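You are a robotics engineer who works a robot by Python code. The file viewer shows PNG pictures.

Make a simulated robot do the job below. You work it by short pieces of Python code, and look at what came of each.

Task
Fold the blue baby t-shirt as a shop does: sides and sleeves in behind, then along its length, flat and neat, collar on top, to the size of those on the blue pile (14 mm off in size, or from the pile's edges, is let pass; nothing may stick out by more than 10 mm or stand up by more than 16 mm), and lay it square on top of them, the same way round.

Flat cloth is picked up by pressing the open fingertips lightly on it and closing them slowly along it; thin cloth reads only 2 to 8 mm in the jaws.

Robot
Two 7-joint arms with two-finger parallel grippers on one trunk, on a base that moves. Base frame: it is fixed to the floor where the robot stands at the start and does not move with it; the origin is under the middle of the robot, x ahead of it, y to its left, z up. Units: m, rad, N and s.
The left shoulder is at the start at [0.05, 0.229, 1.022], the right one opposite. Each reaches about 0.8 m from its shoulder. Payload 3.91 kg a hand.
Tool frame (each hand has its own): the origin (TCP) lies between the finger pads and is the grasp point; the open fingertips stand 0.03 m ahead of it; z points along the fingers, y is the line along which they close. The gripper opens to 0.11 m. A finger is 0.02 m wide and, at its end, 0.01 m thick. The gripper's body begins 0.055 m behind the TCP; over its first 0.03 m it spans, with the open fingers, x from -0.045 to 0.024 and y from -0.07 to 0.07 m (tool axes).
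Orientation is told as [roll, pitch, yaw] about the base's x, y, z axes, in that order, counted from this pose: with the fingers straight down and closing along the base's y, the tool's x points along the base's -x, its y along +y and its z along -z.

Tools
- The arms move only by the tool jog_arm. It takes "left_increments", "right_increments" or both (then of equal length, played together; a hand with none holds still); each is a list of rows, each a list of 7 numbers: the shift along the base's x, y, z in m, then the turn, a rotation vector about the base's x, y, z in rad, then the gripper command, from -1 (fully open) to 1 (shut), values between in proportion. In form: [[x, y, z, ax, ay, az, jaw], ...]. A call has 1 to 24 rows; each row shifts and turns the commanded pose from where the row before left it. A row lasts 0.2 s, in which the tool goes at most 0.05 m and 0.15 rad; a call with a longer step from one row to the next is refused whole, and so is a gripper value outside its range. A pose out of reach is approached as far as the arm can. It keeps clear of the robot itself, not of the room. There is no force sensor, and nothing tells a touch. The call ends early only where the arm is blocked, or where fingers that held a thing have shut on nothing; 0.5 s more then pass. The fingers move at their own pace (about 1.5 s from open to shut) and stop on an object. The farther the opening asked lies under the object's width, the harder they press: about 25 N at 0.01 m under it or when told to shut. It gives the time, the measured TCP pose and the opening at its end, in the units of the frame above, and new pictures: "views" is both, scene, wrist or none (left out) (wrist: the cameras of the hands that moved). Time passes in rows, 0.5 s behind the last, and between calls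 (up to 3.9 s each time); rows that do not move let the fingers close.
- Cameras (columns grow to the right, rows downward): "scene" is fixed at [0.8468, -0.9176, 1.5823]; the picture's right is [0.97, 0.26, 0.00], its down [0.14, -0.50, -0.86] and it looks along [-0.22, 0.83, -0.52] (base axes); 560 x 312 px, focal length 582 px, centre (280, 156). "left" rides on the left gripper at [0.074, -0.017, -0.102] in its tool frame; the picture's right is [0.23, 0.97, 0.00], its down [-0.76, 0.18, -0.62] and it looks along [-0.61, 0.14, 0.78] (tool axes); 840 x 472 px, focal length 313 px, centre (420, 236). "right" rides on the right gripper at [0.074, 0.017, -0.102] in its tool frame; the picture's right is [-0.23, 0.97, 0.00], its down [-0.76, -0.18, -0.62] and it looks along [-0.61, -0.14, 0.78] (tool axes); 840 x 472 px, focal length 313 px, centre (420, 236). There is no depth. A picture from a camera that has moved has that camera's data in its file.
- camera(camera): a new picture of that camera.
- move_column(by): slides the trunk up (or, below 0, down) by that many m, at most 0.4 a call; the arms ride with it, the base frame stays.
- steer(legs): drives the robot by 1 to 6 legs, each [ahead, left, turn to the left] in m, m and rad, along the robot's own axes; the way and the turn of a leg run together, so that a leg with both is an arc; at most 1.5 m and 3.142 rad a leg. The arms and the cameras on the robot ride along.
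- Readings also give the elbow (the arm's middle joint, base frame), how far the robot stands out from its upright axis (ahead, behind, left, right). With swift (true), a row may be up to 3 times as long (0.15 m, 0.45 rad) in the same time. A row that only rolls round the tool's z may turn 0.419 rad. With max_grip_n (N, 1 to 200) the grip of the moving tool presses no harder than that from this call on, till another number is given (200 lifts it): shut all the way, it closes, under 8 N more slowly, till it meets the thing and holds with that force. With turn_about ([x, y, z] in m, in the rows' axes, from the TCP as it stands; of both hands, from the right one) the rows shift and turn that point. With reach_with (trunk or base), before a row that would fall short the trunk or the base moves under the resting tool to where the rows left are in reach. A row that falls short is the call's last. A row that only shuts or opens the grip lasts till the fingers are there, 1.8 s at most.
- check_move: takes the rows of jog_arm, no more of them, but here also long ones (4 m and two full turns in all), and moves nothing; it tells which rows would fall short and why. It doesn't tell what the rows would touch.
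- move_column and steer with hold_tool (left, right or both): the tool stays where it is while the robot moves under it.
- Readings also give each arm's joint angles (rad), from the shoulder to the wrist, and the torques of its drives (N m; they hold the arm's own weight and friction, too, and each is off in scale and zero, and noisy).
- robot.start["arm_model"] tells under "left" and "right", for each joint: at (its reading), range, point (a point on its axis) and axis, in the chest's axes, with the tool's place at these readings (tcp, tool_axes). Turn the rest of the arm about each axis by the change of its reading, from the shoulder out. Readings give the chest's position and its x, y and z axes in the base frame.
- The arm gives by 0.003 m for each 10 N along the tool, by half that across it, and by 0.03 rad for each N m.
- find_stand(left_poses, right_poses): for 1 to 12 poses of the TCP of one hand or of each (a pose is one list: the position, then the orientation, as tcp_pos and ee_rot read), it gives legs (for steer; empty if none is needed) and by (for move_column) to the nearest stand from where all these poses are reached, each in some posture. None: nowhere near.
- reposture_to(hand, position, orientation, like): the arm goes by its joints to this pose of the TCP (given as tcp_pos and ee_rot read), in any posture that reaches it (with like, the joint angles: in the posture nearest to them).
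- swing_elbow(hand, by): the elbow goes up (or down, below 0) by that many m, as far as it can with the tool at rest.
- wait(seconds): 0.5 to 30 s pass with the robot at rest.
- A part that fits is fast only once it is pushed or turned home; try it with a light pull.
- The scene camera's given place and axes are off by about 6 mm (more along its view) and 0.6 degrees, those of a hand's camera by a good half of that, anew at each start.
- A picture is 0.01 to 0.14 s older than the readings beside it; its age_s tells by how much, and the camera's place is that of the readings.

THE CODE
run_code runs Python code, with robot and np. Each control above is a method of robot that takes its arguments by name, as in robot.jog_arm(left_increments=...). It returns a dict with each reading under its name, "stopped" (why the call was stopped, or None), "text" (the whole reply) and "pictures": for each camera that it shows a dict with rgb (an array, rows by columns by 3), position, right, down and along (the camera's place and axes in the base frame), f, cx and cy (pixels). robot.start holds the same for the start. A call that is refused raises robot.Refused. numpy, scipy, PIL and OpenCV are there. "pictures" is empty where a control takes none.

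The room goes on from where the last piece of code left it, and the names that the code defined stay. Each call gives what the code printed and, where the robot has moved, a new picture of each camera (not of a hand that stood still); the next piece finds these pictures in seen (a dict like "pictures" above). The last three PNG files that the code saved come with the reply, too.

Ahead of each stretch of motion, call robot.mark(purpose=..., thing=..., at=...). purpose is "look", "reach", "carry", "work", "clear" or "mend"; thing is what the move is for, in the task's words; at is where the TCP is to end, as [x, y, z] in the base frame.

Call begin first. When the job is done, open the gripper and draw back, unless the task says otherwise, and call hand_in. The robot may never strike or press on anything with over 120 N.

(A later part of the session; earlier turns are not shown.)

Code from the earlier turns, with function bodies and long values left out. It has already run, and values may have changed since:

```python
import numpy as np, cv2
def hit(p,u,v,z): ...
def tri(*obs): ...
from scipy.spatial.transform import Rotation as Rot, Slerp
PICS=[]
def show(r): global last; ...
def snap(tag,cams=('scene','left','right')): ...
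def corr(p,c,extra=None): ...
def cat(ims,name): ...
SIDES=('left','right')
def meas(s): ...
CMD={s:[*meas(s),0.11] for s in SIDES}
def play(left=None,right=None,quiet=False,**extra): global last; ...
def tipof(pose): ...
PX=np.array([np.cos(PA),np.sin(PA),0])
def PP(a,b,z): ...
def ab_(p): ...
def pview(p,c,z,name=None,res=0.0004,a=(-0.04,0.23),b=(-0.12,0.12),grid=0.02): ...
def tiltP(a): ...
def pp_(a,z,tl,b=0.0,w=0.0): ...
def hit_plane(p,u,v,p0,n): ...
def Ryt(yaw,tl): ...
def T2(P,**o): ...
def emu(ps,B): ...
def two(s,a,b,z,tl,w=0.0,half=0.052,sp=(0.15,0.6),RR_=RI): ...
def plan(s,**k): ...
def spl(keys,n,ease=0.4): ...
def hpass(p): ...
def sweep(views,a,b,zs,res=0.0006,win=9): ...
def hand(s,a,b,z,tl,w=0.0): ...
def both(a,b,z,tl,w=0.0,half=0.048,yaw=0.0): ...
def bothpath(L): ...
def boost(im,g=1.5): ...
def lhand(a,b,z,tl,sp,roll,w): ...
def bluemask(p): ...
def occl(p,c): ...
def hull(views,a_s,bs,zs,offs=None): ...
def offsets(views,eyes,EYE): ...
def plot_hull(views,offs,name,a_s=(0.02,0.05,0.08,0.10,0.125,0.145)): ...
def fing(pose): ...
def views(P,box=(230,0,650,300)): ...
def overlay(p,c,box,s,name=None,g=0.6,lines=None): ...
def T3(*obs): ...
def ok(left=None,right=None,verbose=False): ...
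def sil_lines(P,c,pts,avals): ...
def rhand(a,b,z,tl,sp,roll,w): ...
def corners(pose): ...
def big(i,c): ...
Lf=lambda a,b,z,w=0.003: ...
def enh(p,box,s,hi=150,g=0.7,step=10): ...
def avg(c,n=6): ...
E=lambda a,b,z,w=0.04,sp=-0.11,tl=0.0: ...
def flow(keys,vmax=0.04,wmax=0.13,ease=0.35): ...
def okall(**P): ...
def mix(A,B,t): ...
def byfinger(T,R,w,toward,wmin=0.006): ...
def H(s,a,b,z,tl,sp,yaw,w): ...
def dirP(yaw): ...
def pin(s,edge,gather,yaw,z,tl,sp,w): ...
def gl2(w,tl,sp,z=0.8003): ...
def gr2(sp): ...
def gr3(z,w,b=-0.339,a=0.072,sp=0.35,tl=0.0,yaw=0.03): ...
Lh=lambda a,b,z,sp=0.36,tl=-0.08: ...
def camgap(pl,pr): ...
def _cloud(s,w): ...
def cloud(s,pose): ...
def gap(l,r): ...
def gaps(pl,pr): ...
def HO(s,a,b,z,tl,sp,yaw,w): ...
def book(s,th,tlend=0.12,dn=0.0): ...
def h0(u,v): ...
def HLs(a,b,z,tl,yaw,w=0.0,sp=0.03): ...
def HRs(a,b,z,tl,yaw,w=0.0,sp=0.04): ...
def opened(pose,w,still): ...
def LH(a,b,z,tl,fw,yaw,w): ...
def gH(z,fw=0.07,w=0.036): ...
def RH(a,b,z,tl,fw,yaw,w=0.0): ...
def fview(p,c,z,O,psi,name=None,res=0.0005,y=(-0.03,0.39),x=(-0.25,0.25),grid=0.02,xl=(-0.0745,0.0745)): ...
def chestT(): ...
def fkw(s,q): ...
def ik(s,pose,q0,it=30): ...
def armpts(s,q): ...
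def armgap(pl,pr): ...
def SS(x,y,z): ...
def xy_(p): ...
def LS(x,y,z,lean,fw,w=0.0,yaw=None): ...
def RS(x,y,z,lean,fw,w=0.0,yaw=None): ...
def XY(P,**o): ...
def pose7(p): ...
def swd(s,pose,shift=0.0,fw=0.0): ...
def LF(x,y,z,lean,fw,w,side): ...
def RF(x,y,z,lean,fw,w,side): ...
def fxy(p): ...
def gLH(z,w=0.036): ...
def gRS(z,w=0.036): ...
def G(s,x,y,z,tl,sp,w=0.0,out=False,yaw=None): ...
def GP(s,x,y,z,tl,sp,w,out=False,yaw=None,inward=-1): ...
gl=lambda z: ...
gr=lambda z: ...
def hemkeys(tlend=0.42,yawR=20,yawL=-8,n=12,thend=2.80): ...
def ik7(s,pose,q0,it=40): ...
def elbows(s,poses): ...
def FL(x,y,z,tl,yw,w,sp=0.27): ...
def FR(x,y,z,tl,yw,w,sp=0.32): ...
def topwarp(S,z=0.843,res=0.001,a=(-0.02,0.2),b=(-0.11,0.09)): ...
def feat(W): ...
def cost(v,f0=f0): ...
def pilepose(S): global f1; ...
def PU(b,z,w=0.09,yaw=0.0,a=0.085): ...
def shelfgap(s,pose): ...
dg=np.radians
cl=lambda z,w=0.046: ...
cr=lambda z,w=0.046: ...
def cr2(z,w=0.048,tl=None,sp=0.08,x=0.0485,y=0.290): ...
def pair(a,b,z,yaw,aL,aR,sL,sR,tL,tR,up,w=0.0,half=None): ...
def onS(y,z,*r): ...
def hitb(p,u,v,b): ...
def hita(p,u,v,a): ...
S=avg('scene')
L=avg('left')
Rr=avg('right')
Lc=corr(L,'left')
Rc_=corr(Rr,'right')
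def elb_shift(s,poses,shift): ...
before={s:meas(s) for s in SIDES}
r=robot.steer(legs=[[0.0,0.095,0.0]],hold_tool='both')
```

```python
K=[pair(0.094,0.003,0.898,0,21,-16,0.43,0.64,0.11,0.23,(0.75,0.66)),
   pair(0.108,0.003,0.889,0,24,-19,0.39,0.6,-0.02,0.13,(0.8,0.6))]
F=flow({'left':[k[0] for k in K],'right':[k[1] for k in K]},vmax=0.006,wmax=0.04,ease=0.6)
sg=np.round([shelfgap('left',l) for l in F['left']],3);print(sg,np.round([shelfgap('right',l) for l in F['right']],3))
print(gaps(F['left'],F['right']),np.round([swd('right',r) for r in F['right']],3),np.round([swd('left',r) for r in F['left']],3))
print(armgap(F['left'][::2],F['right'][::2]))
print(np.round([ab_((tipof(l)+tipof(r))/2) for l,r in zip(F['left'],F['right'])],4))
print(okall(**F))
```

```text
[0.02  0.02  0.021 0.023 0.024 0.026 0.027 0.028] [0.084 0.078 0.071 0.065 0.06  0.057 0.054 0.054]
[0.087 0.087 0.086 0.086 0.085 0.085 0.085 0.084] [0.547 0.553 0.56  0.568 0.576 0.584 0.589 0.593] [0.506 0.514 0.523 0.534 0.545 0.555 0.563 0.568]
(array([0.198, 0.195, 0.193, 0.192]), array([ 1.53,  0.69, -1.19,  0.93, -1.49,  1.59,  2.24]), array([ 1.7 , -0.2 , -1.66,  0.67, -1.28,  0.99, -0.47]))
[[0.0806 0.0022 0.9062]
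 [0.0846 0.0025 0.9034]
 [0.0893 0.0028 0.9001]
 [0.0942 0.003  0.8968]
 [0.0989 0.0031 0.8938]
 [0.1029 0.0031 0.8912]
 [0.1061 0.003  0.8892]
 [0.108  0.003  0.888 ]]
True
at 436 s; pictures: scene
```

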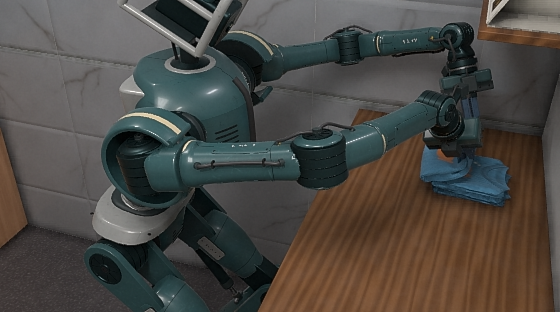

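```python
r=play(**F)
d=snap('lay2')
S=avg('scene');sc=corr(S,'scene'); L=avg('left'); Rr=avg('right'); Lc=corr(L,'left'); Rc_=corr(Rr,'right')
overlay(S,'scene',(400,110,530,220),8,'s.png')
cat([pview(Rr,'right',0.856,None,res=0.0005,a=(-0.06,0.2)),pview(L,'left',0.856,None,res=0.0005,a=(-0.06,0.2))],'p.png')
print(ab_(Lc['position']).round(3),ab_(Rc_['position']).round(3))
```

```text
t 438.6 stopped None base [0.3658, 0.0837, -0.064] chest [0.3629, 0.0855, 1.0211] out [0.67, 0.3, 0.47, 0.3]
left [1.002, 0.348, 0.9165] [-0.018, -0.384, -1.213] w 0.0042 elb [0.693, 0.4699, 1.0211]
   q [1.541, 0.66, -1.199, 0.89, -1.494, 1.613, 2.229] tau [15.28, 0.74, 4.16, 0.39, 0.23, 0.01, 0.16]
right [0.9869, 0.2109, 0.9122] [0.166, 0.594, -1.857] w 0.007 elb [0.6999, -0.0769, 1.0548]
   q [1.688, -0.22, -1.649, 0.623, -1.274, 1.007, -0.494] tau [12.2, 1.32, 5.99, -1.22, 0.16, -0.33, 0.0]
left meas-cmd [-0.0004 -0.002   0.0006] [ 0.007 -0.001 -0.01 ]
right meas-cmd [ 0.0002 -0.0001 -0.0002] [-0.002 -0.007  0.01 ]
[0.047 0.155 0.984] [ 0.101 -0.068  1.04 ]
at 439 s; pictures: scene, right, left, s.png, p.png
```

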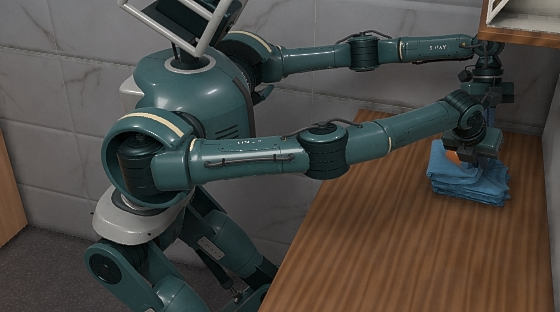

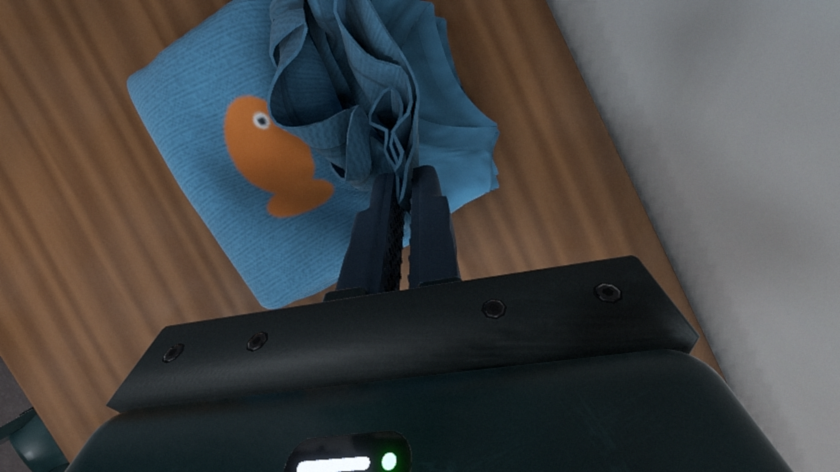

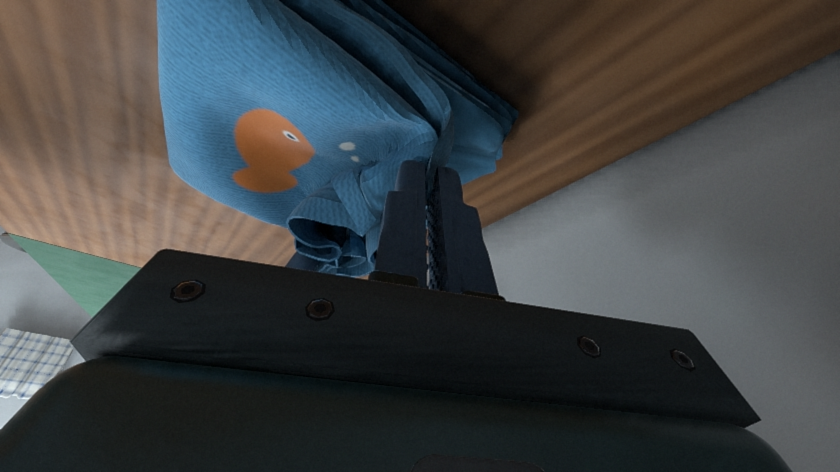

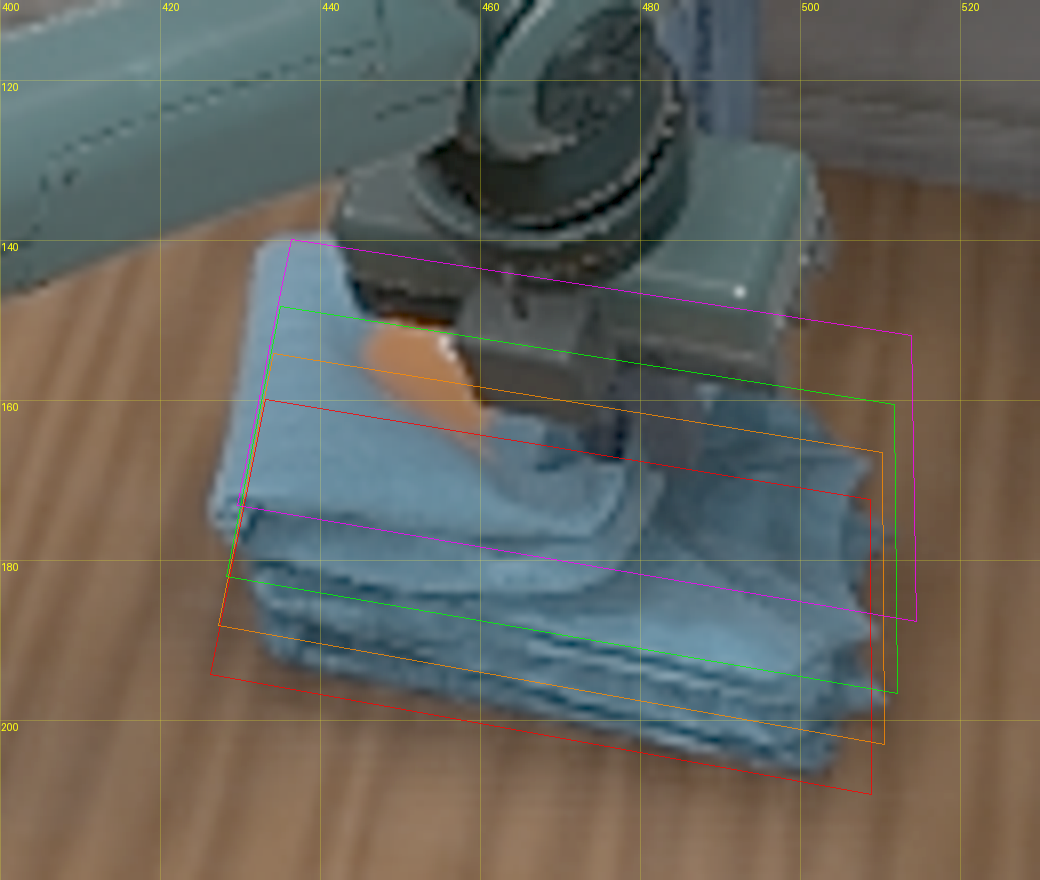

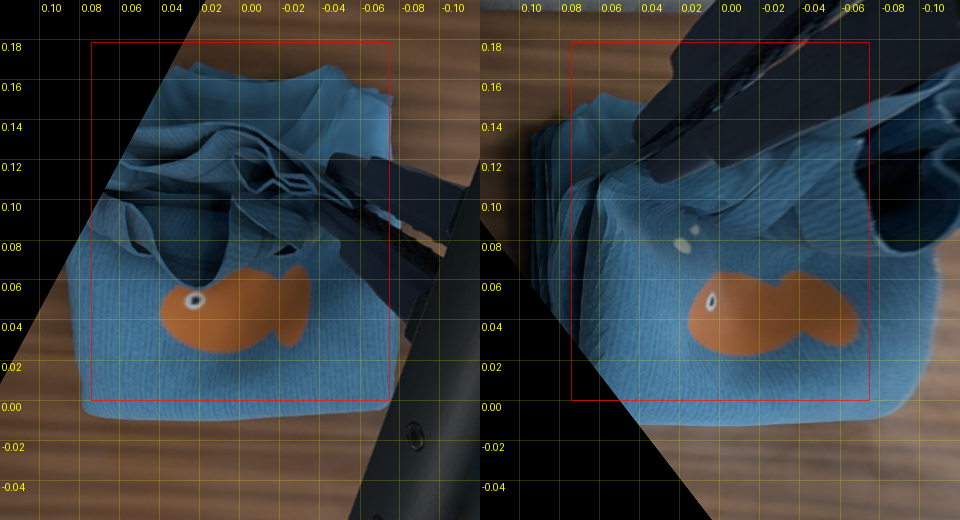

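```python
enh(Rr,(100,0,520,330),3,180,0.8,20).save('r.png'); enh(L,(140,0,540,300),3,140,0.8,20).save('l.png')
for nm,obs in (('right corner',[(sc,426.5,174),(Rc_,263,306)]),('left corner',[(sc,432.3,141.5),(Rc_,128,80)])):
    X,e=tri(*obs);print(nm,ab_(X).round(4),np.round(e,4))
X,e=tri((Lc,290,136),(Rc_,261,120));print('eye',ab_(X).round(4),np.round(e,4))
for z in (0.85,0.86,0.87):
    print(z,'R fold',[ab_(hit(Rc_,u,v,z))[:2].round(3).tolist() for u,v in ((128,88),(165,160),(215,235),(258,302))],'L fold',[ab_(hit(Lc,u,v,z))[:2].round(3).tolist() for u,v in ((158,5),(159,60),(164,120),(170,165))])
```

```text
right corner [-0.007  -0.0709  0.8507] [0.0003 0.0003]
left corner [-0.0094  0.0841  0.8479] [0.0001 0.0001]
eye [0.0504 0.0177 0.8666] [0.002 0.002]
0.85 R fold [[-0.011, 0.079], [-0.014, 0.033], [-0.011, -0.019], [-0.009, -0.067]] L fold [[-0.015, 0.033], [-0.015, 0.004], [-0.014, -0.041], [-0.012, -0.089]]
0.86 R fold [[-0.005, 0.071], [-0.008, 0.028], [-0.005, -0.022], [-0.003, -0.067]] L fold [[-0.01, 0.043], [-0.011, 0.015], [-0.01, -0.026], [-0.008, -0.071]]
0.87 R fold [[0.001, 0.063], [-0.002, 0.022], [0.001, -0.025], [0.002, -0.067]] L fold [[-0.006, 0.052], [-0.006, 0.026], [-0.005, -0.012], [-0.003, -0.052]]
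at 439 s; pictures: r.png, l.png
```

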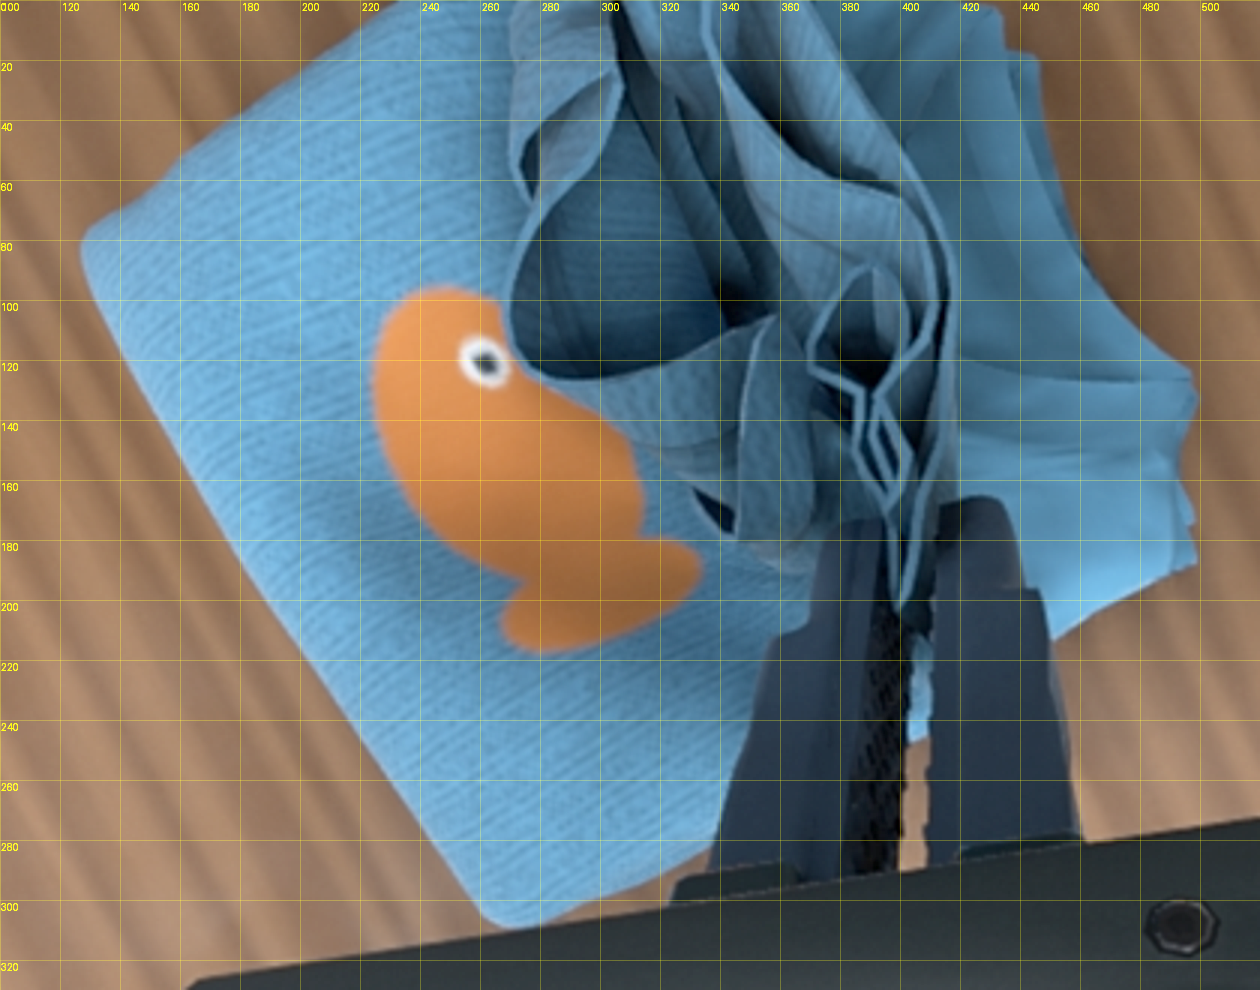

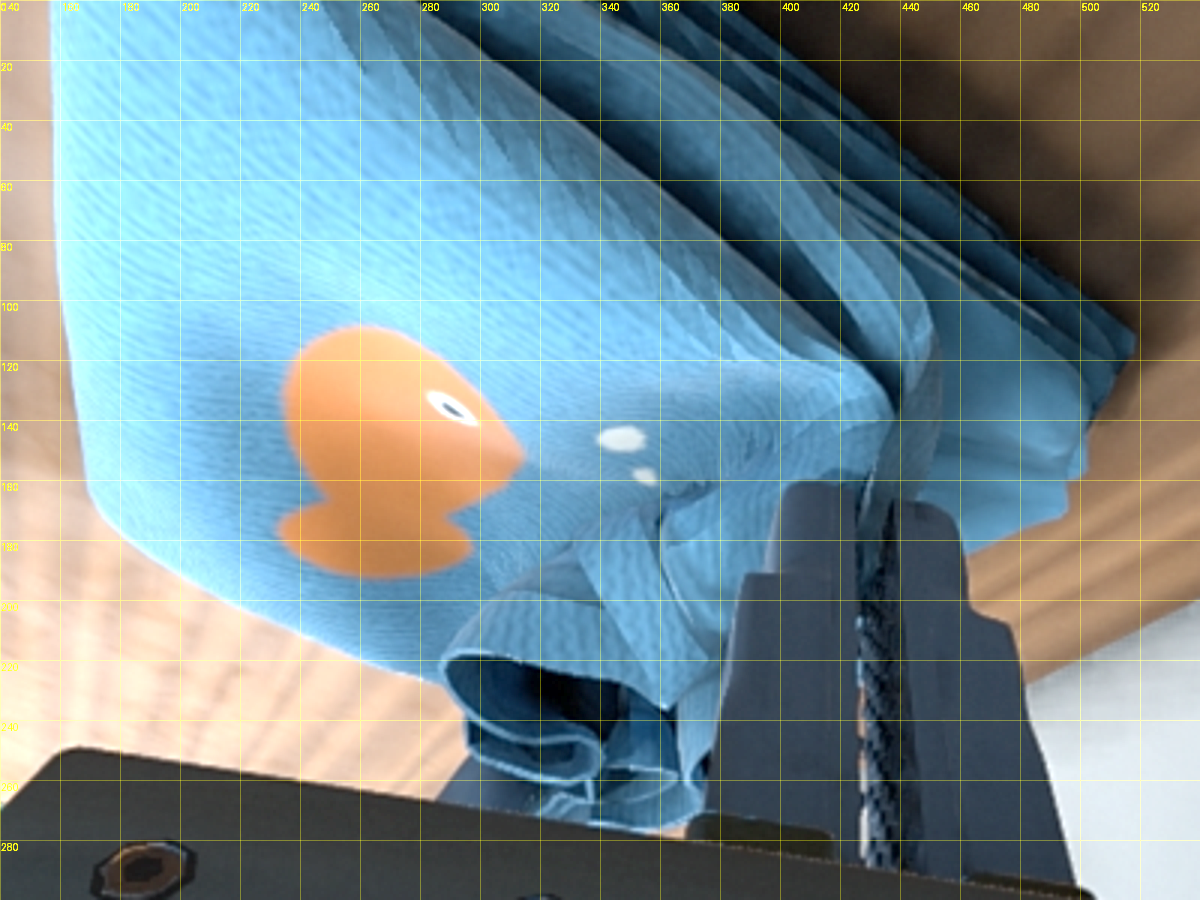

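```python
K=[pair(0.1165,0.000,0.887,-0.015,27,-20,0.37,0.6,-0.1,0.14,(0.8,0.6))]
F=flow({'left':[k[0] for k in K],'right':[k[1] for k in K]},vmax=0.004,wmax=0.03,ease=0.6)
sg=np.round([shelfgap('left',l) for l in F['left']],3);print(sg)
print(gaps(F['left'],F['right']),np.round([swd('right',r) for r in F['right']],3),np.round([swd('left',r) for r in F['left']],3))
def look(tag,z=0.856):
    global S,sc,L,Rr,Lc,Rc_
    S=avg('scene');sc=corr(S,'scene'); L=avg('left'); Rr=avg('right'); Lc=corr(L,'left'); Rc_=corr(Rr,'right')
    PICS.append((tag,{'scene':S,'left':L,'right':Rr}))
    overlay(S,'scene',(400,110,530,220),8,'s.png')
    cat([pview(Rr,'right',z,None,res=0.0005,a=(-0.05,0.22)),pview(L,'left',z,None,res=0.0005,a=(-0.05,0.22))],'p.png')
    print('cams',ab_(Lc['position']).round(3),ab_(Rc_['position']).round(3))
if okall(**F) and sg.min()>0.02:
    r=play(**F); look('lay3')
```

```text
[0.028 0.028 0.029 0.029]
[0.084 0.084 0.084 0.084] [0.593 0.594 0.595 0.595] [0.572 0.579 0.586 0.59 ]
t 439.9 stopped None base [0.3658, 0.0837, -0.064] chest [0.3629, 0.0856, 1.0211] out [0.69, 0.3, 0.44, 0.3]
left [1.0132, 0.3445, 0.9141] [-0.108, -0.364, -1.139] w 0.0042 elb [0.7099, 0.438, 1.0299]
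   q [1.578, 0.541, -1.216, 0.656, -1.489, 1.674, 2.187] tau [15.94, 0.53, 3.17, 0.91, 0.23, 0.02, 0.21]
right [0.9939, 0.2089, 0.9093] [0.173, 0.597, -1.883] w 0.007 elb [0.699, -0.073, 1.0531]
   q [1.682, -0.234, -1.655, 0.588, -1.283, 0.995, -0.485] tau [12.26, 1.79, 5.18, -1.19, 0.01, -0.47, 0.14]
left meas-cmd [-0.0002 -0.0021  0.0001] [ 0.003  0.002 -0.006]
right meas-cmd [ 0.0004  0.0009 -0.001 ] [ 0.002 -0.004  0.012]
cams [0.061 0.152 0.985] [ 0.107 -0.07   1.038]
at 440 s; pictures: scene, right, left, s.png, p.png
```

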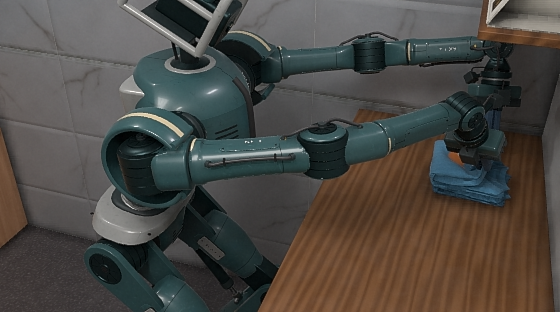

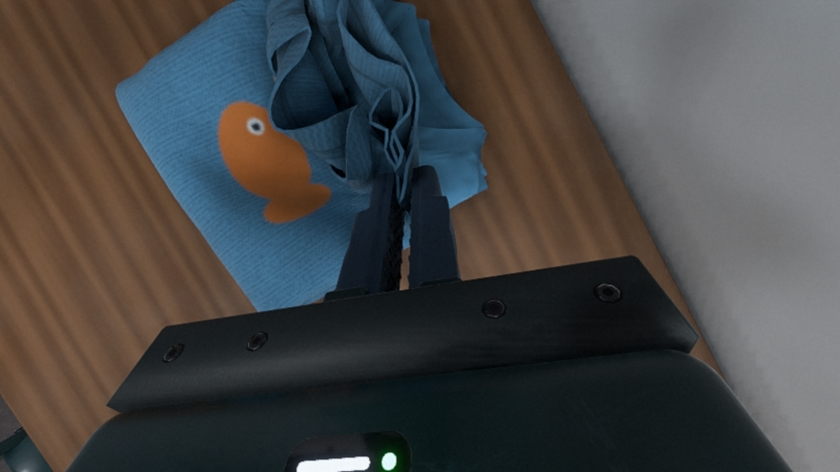

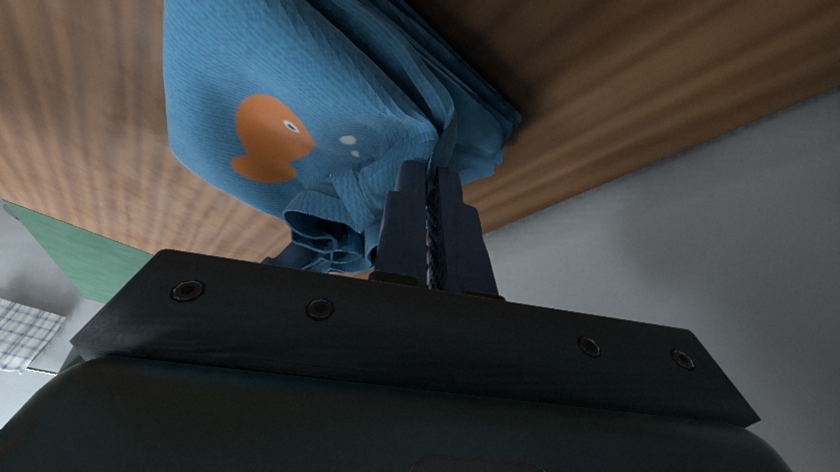

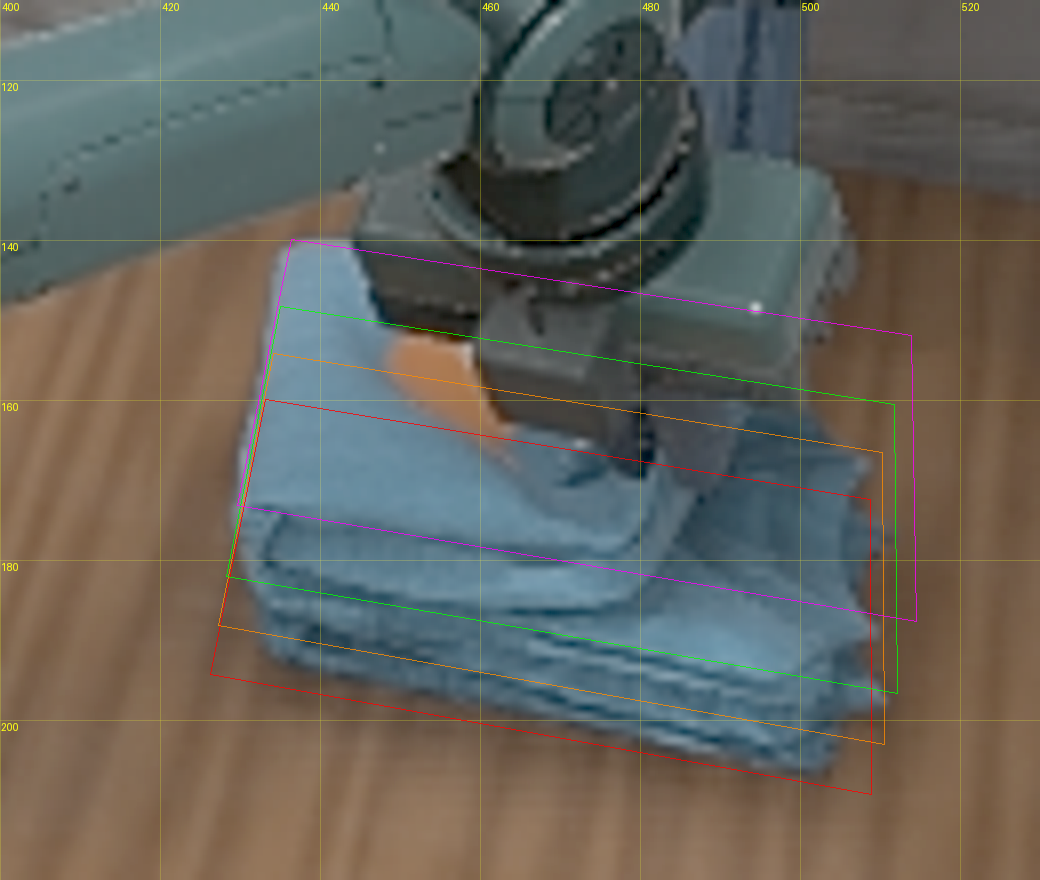

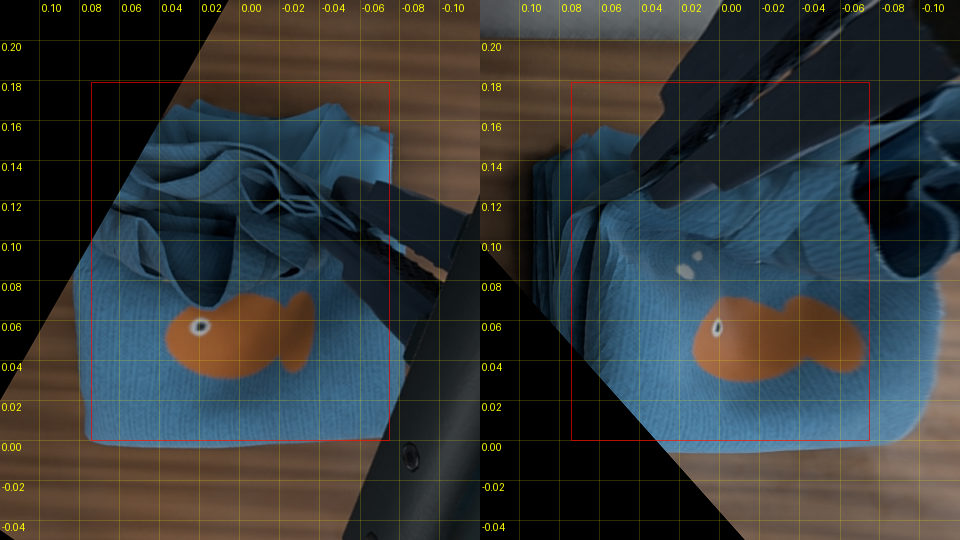

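```python
for (gL,sL,gR,sR) in ((24,0.6,-20,0.8),(20,0.66,-16,0.85),(15,0.72,-12,0.9)):
    o=[]
    for side,i in (('left',0),('right',1)):
        for tl in np.arange(-0.5,0.7,0.01):
            P=pair(0.118,0.002,0.887,-0.015,gL,gR,sL,sR,tl,tl,(0.8,0.6),half=0.060)
            if swd(side,P[i])<=0.592: break
        o.append(tl)
    P=pair(0.118,0.002,0.887,-0.015,gL,gR,sL,sR,o[0],o[1],(0.8,0.6),half=0.06)
    CL=np.array([ab_(x) for x in cloud('left',P[0])[::5]]);CR=np.array([ab_(x) for x in cloud('right',P[1])[::5]])
    print((gL,sL,gR,sR),np.round(o,2),'shelf',round(shelfgap('left',P[0]),3),'gap',round(gap(*P),3),'elb',elbows('left',[P[0]])[0],'Lmax',CL.max(0).round(3),'Rmax',CR.max(0).round(3),'y',P[0][1][:,1].round(2),P[1][1][:,1].round(2))
print(CMD['left'][1][:,1].round(2),CMD['right'][1][:,1].round(2))
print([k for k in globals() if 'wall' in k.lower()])
X=ab_(hit(Rc_,600,128,0.8));X2=ab_(hit(Rc_,700,310,0.8));print('wall foot',X.round(3),X2.round(3))
```

```text
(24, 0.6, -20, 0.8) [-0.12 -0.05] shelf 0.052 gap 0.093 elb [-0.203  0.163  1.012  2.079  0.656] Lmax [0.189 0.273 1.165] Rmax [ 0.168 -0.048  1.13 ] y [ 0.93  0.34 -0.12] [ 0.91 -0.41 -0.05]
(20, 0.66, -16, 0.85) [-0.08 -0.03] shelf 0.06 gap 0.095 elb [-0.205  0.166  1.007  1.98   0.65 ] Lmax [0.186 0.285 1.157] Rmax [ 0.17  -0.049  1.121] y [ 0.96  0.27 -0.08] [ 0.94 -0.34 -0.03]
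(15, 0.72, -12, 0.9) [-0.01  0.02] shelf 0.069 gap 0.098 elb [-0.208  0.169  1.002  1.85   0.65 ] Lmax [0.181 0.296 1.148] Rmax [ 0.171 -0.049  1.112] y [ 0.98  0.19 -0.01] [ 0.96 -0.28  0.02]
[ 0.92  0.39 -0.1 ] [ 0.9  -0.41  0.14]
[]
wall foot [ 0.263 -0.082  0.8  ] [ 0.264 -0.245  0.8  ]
at 440 s; pictures: none, as the robot has not moved
```

```python
K=[pair(0.118,0.002,0.887,-0.015,24,-20,0.6,0.8,-0.12,-0.05,(0.8,0.6),half=0.060)]
F=flow({'left':[k[0] for k in K],'right':[k[1] for k in K]},vmax=0.004,wmax=0.05,ease=0.6)
print(len(F['left']),np.round([ab_(tipof(l)) for l in F['left']],4))
if okall(**F):
    r=play(**F); look('lay4')
```

```text
6 [[0.1191 0.0575 0.8861]
 [0.1194 0.0583 0.8861]
 [0.1198 0.0594 0.886 ]
 [0.1201 0.0605 0.8861]
 [0.1203 0.0614 0.8861]
 [0.1205 0.062  0.8862]]
t 442.2 stopped None base [0.3658, 0.0837, -0.064] chest [0.3629, 0.0856, 1.0211] out [0.69, 0.3, 0.47, 0.3]
left [1.0145, 0.356, 0.9106] [-0.147, -0.592, -1.147] w 0.0042 elb [0.701, 0.4569, 1.0119]
   q [1.503, 0.609, -1.105, 0.646, -1.358, 1.621, 2.073] tau [16.35, 0.2, 3.16, 1.09, 0.44, 0.09, 0.17]
right [0.9969, 0.2017, 0.9064] [-0.068, 0.799, -2.033] w 0.007 elb [0.7072, -0.105, 1.026]
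   q [1.585, -0.127, -1.515, 0.641, -1.164, 0.925, -0.571] tau [12.71, -0.42, 6.08, -0.18, 0.24, -0.42, 0.12]
left meas-cmd [ 0.0006 -0.0014 -0.0002] [ 0.002  0.003 -0.005]
right meas-cmd [-0.0002  0.0008 -0.0003] [-0.001 -0.002  0.008]
cams [0.059 0.177 0.957] [ 0.125 -0.109  1.03 ]
at 442 s; pictures: scene, right, left, s.png, p.png
```

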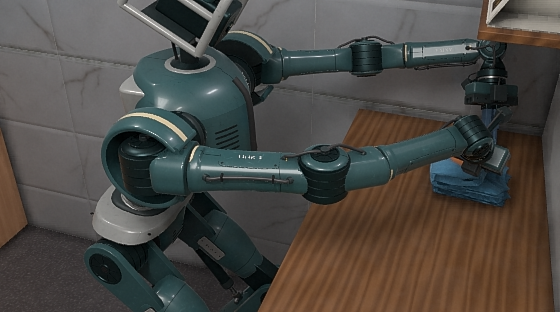

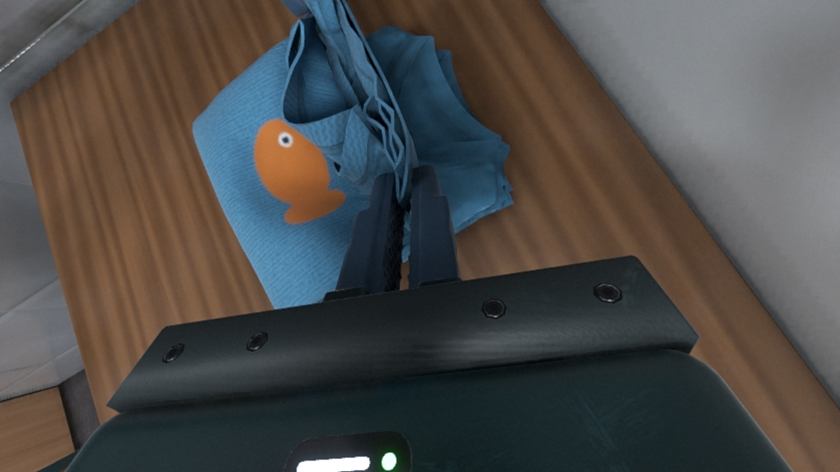

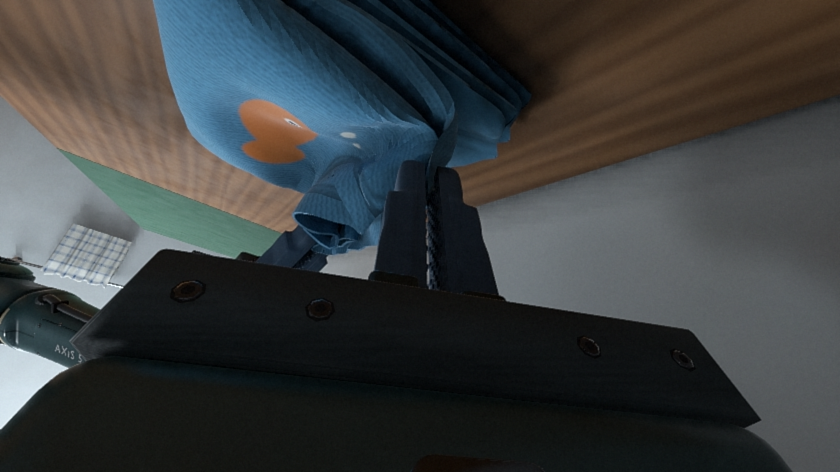

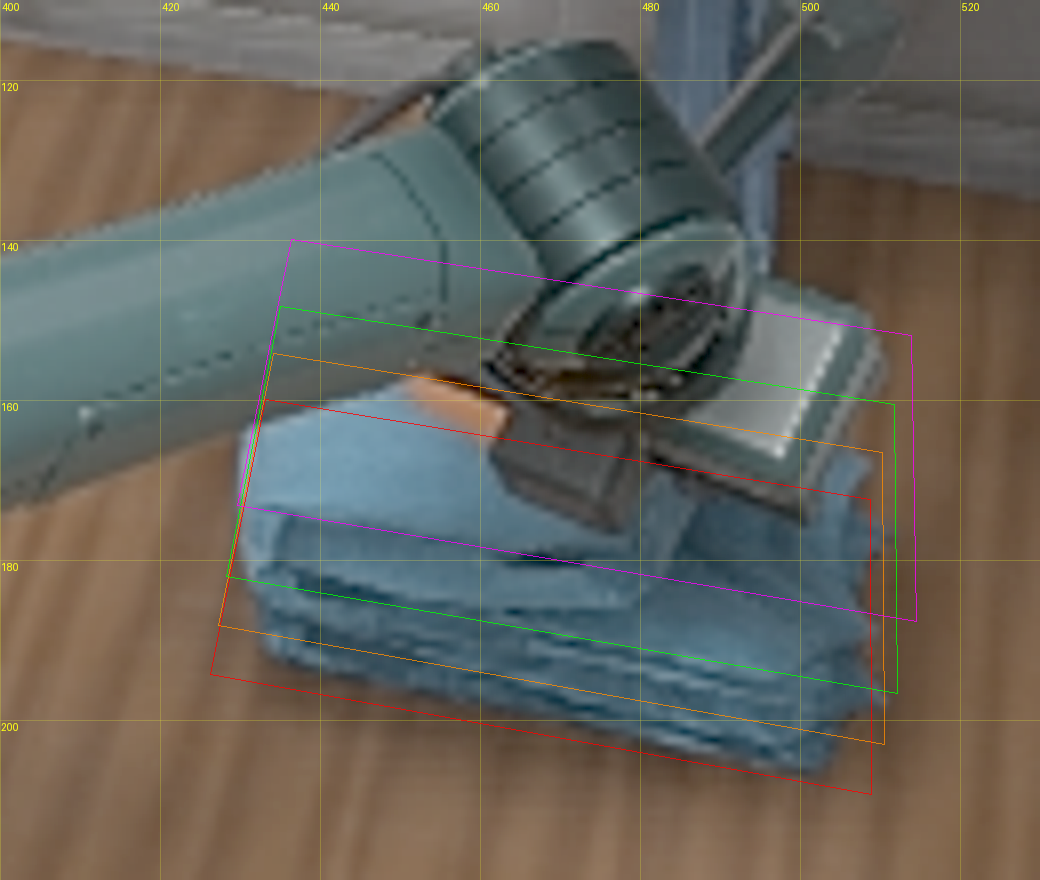

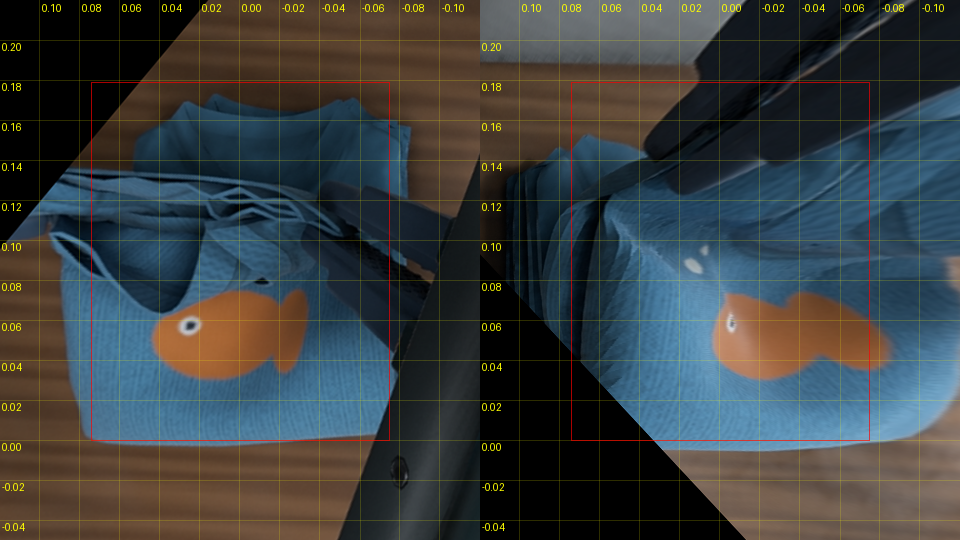

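```python
def nearT(pose,wmin=0.006):
    p,R,w=pose; y=R[:,1]*np.sign(R[:,1]@(-PX)); return tipof(pose)+y*(max(w,wmin)/2+0.005)
TN={s:nearT(CMD[s]) for s in SIDES}
for s in SIDES: print(s,ab_(TN[s]).round(4))
def RL(g,s,tl): return HO('left',0,0,0,tl,s,dg(g),0)[1]
def RR(g,s,tl): return H('right',0,0,0,tl,s,dg(g),0)[1]
def NF(side,T,g,s,tl,w): return byfinger(T,(RL if side=='left' else RR)(g,s,tl),w,-PX)
def mintilt(side,T,g,s,w,lim=0.598):
    for tl in np.arange(-0.4,0.9,0.01):
        if swd(side,NF(side,T,g,s,tl,w))<=lim: return tl
for da in (0,0.01,0.02,0.035):
    for side,g,s_ in (('left',23,0.6),('right',-21,0.8)):
        T=TN[side]+PX*da
        tl=mintilt(side,T,g,s_,0.045);P=NF(side,T,g,s_,tl,0.045)
        C=np.array([ab_(x) for x in cloud(side,P)[::3]])
        print(da,side,round(tl,2),fing(P),'max a',C[:,0].max().round(3),'max b',C[:,1].max().round(3),'shelf',round(shelfgap(side,P),3))
```

```text
left [0.1132 0.0588 0.8872]
right [ 0.108  -0.0551  0.8862]
0 left -0.05 [array([0.1132, 0.0588, 0.8872]), array([0.1638, 0.0803, 0.8844])] max a 0.201 max b 0.275 shelf 0.052
0 right 0.02 [array([ 0.108 , -0.0551,  0.8862]), array([ 0.1594, -0.0748,  0.8873])] max a 0.179 max b -0.054 shelf 0.115
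0.01 left 0.01 [array([0.1232, 0.0588, 0.8872]), array([0.1738, 0.0803, 0.8877])] max a 0.205 max b 0.27 shelf 0.05
0.01 right 0.1 [array([ 0.118 , -0.0551,  0.8862]), array([ 0.1691, -0.0747,  0.8917])] max a 0.182 max b -0.054 shelf 0.109
0.02 left 0.06 [array([0.1332, 0.0588, 0.8872]), array([0.1837, 0.0803, 0.8905])] max a 0.21 max b 0.265 shelf 0.049
0.02 right 0.18 [array([ 0.128 , -0.0551,  0.8862]), array([ 0.1786, -0.0745,  0.896 ])] max a 0.185 max b -0.053 shelf 0.106
0.035 left 0.14 [array([0.1482, 0.0588, 0.8872]), array([0.1983, 0.0801, 0.8948])] max a 0.217 max b 0.258 shelf 0.048
0.035 right 0.31 [array([ 0.143 , -0.0551,  0.8862]), array([ 0.1919, -0.0739,  0.903 ])] max a 0.195 max b -0.053 shelf 0.103
at 442 s; pictures: none, as the robot has not moved
```

```python
robot.mark(purpose='clear',thing='folded blue baby t-shirt on the blue pile',at=[float(x) for x in PP(0.148,0.08,0.91)])
A={'left':[byfinger(TN['left'],CMD['left'][1],0.017,-PX)],'right':[byfinger(TN['right'],CMD['right'][1],0.019,-PX)]}
A={s:A[s]*2 for s in SIDES}
E={'left':NF('left',TN['left']+PX*0.012,23,0.6,0.02,0.045),'right':NF('right',TN['right']+PX*0.012,-21,0.8,0.12,0.045)}
F={s:A[s]+[mix(A[s][-1],E[s],t) for t in (0.2,0.45,0.7,0.9,1.0)] for s in SIDES}
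if okall(**F):
    r=play(**F); look('rel1')
```

```text
t 444.3 stopped None base [0.3658, 0.0837, -0.064] chest [0.3629, 0.0855, 1.0211] out [0.71, 0.3, 0.47, 0.3]
left [1.0417, 0.361, 0.9123] [0.021, -0.599, -1.243] w 0.0458 elb [0.707, 0.445, 1.0189]
   q [1.531, 0.564, -1.117, 0.557, -1.408, 1.527, 1.957] tau [16.52, -0.06, 2.79, 1.3, 0.45, 0.05, 0.14]
right [1.0236, 0.1941, 0.9099] [0.178, 0.789, -1.855] w 0.0451 elb [0.7049, -0.0912, 1.03]
   q [1.599, -0.173, -1.539, 0.545, -1.222, 0.873, -0.679] tau [12.34, 0.18, 5.45, 0.53, 0.24, -0.43, 0.08]
left meas-cmd [ 0.0006 -0.0011 -0.0002] [-0.     0.003 -0.004]
right meas-cmd [ 0.0002  0.0004 -0.0003] [-0.005 -0.003  0.013]
cams [0.081 0.182 0.956] [ 0.132 -0.107  1.036]
at 444 s; pictures: scene, right, left, s.png, p.png
```

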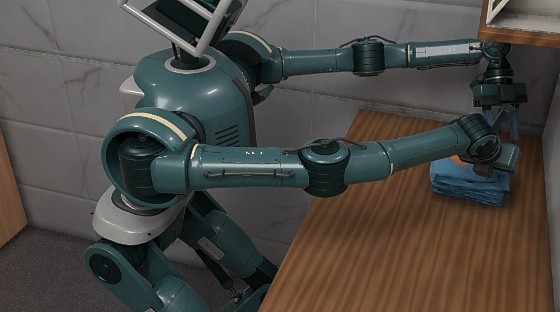

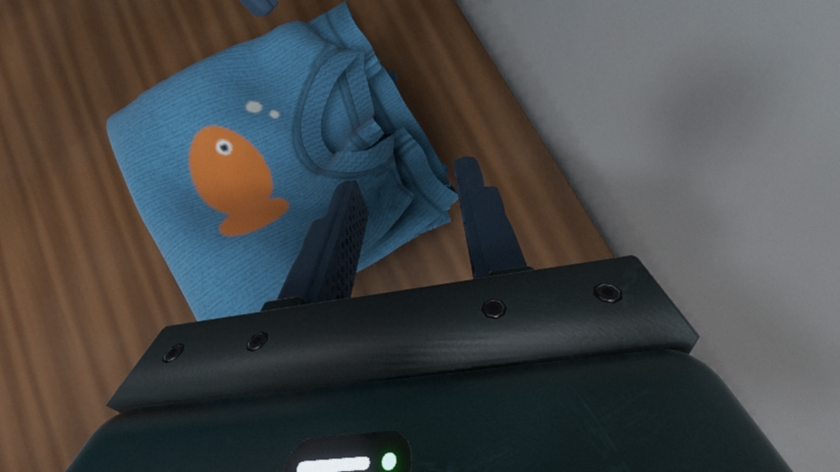

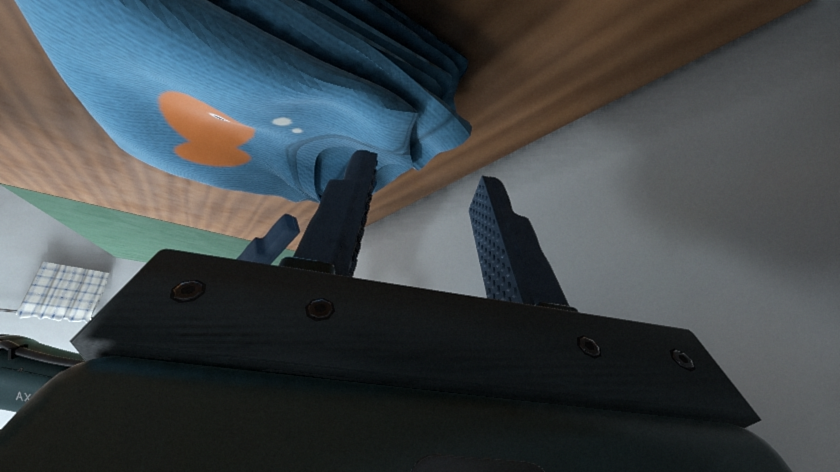

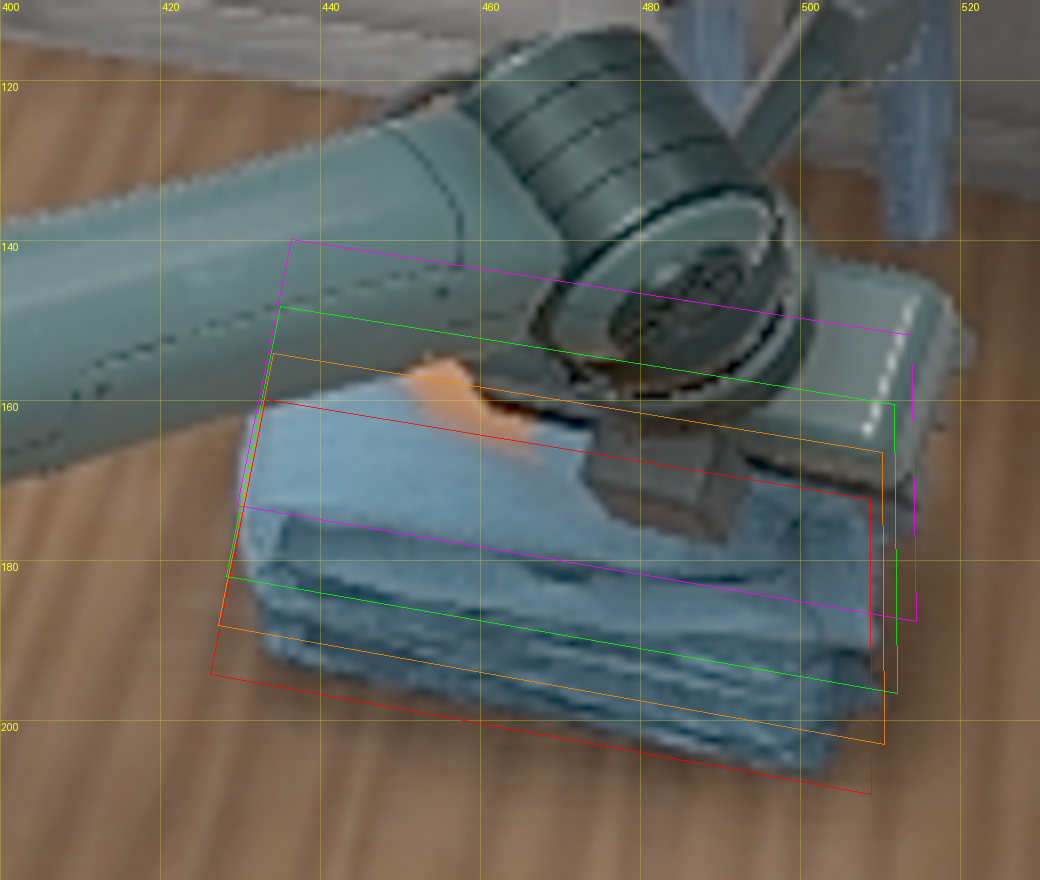

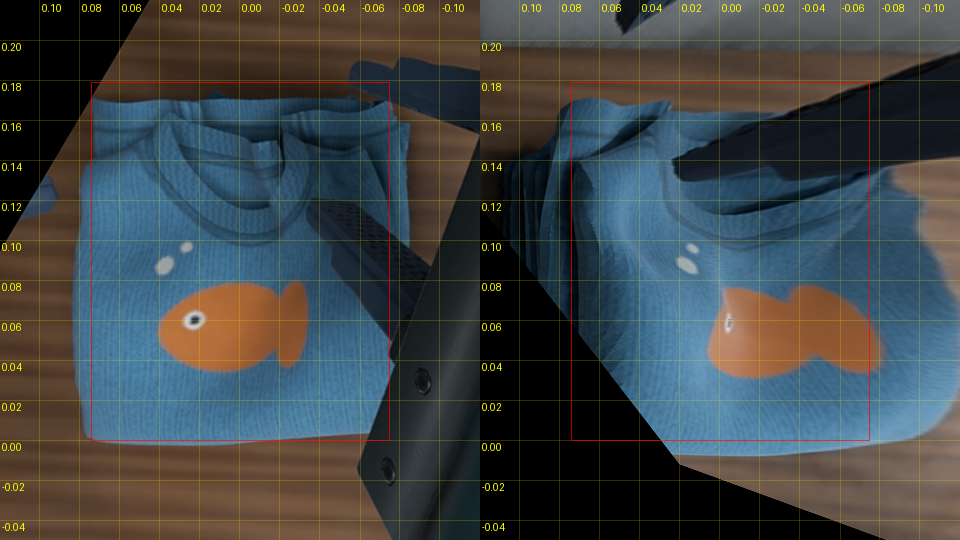

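```python
enh(Rr,(90,0,480,330),3,170,0.8,20).save('r.png'); enh(L,(100,0,500,230),3,140,0.8,20).save('l.png')
enh(Rr,(280,0,470,260),5,150,0.9,10).save('r2.png')
```

```text
at 444 s; pictures: r.png, l.png, r2.png
```

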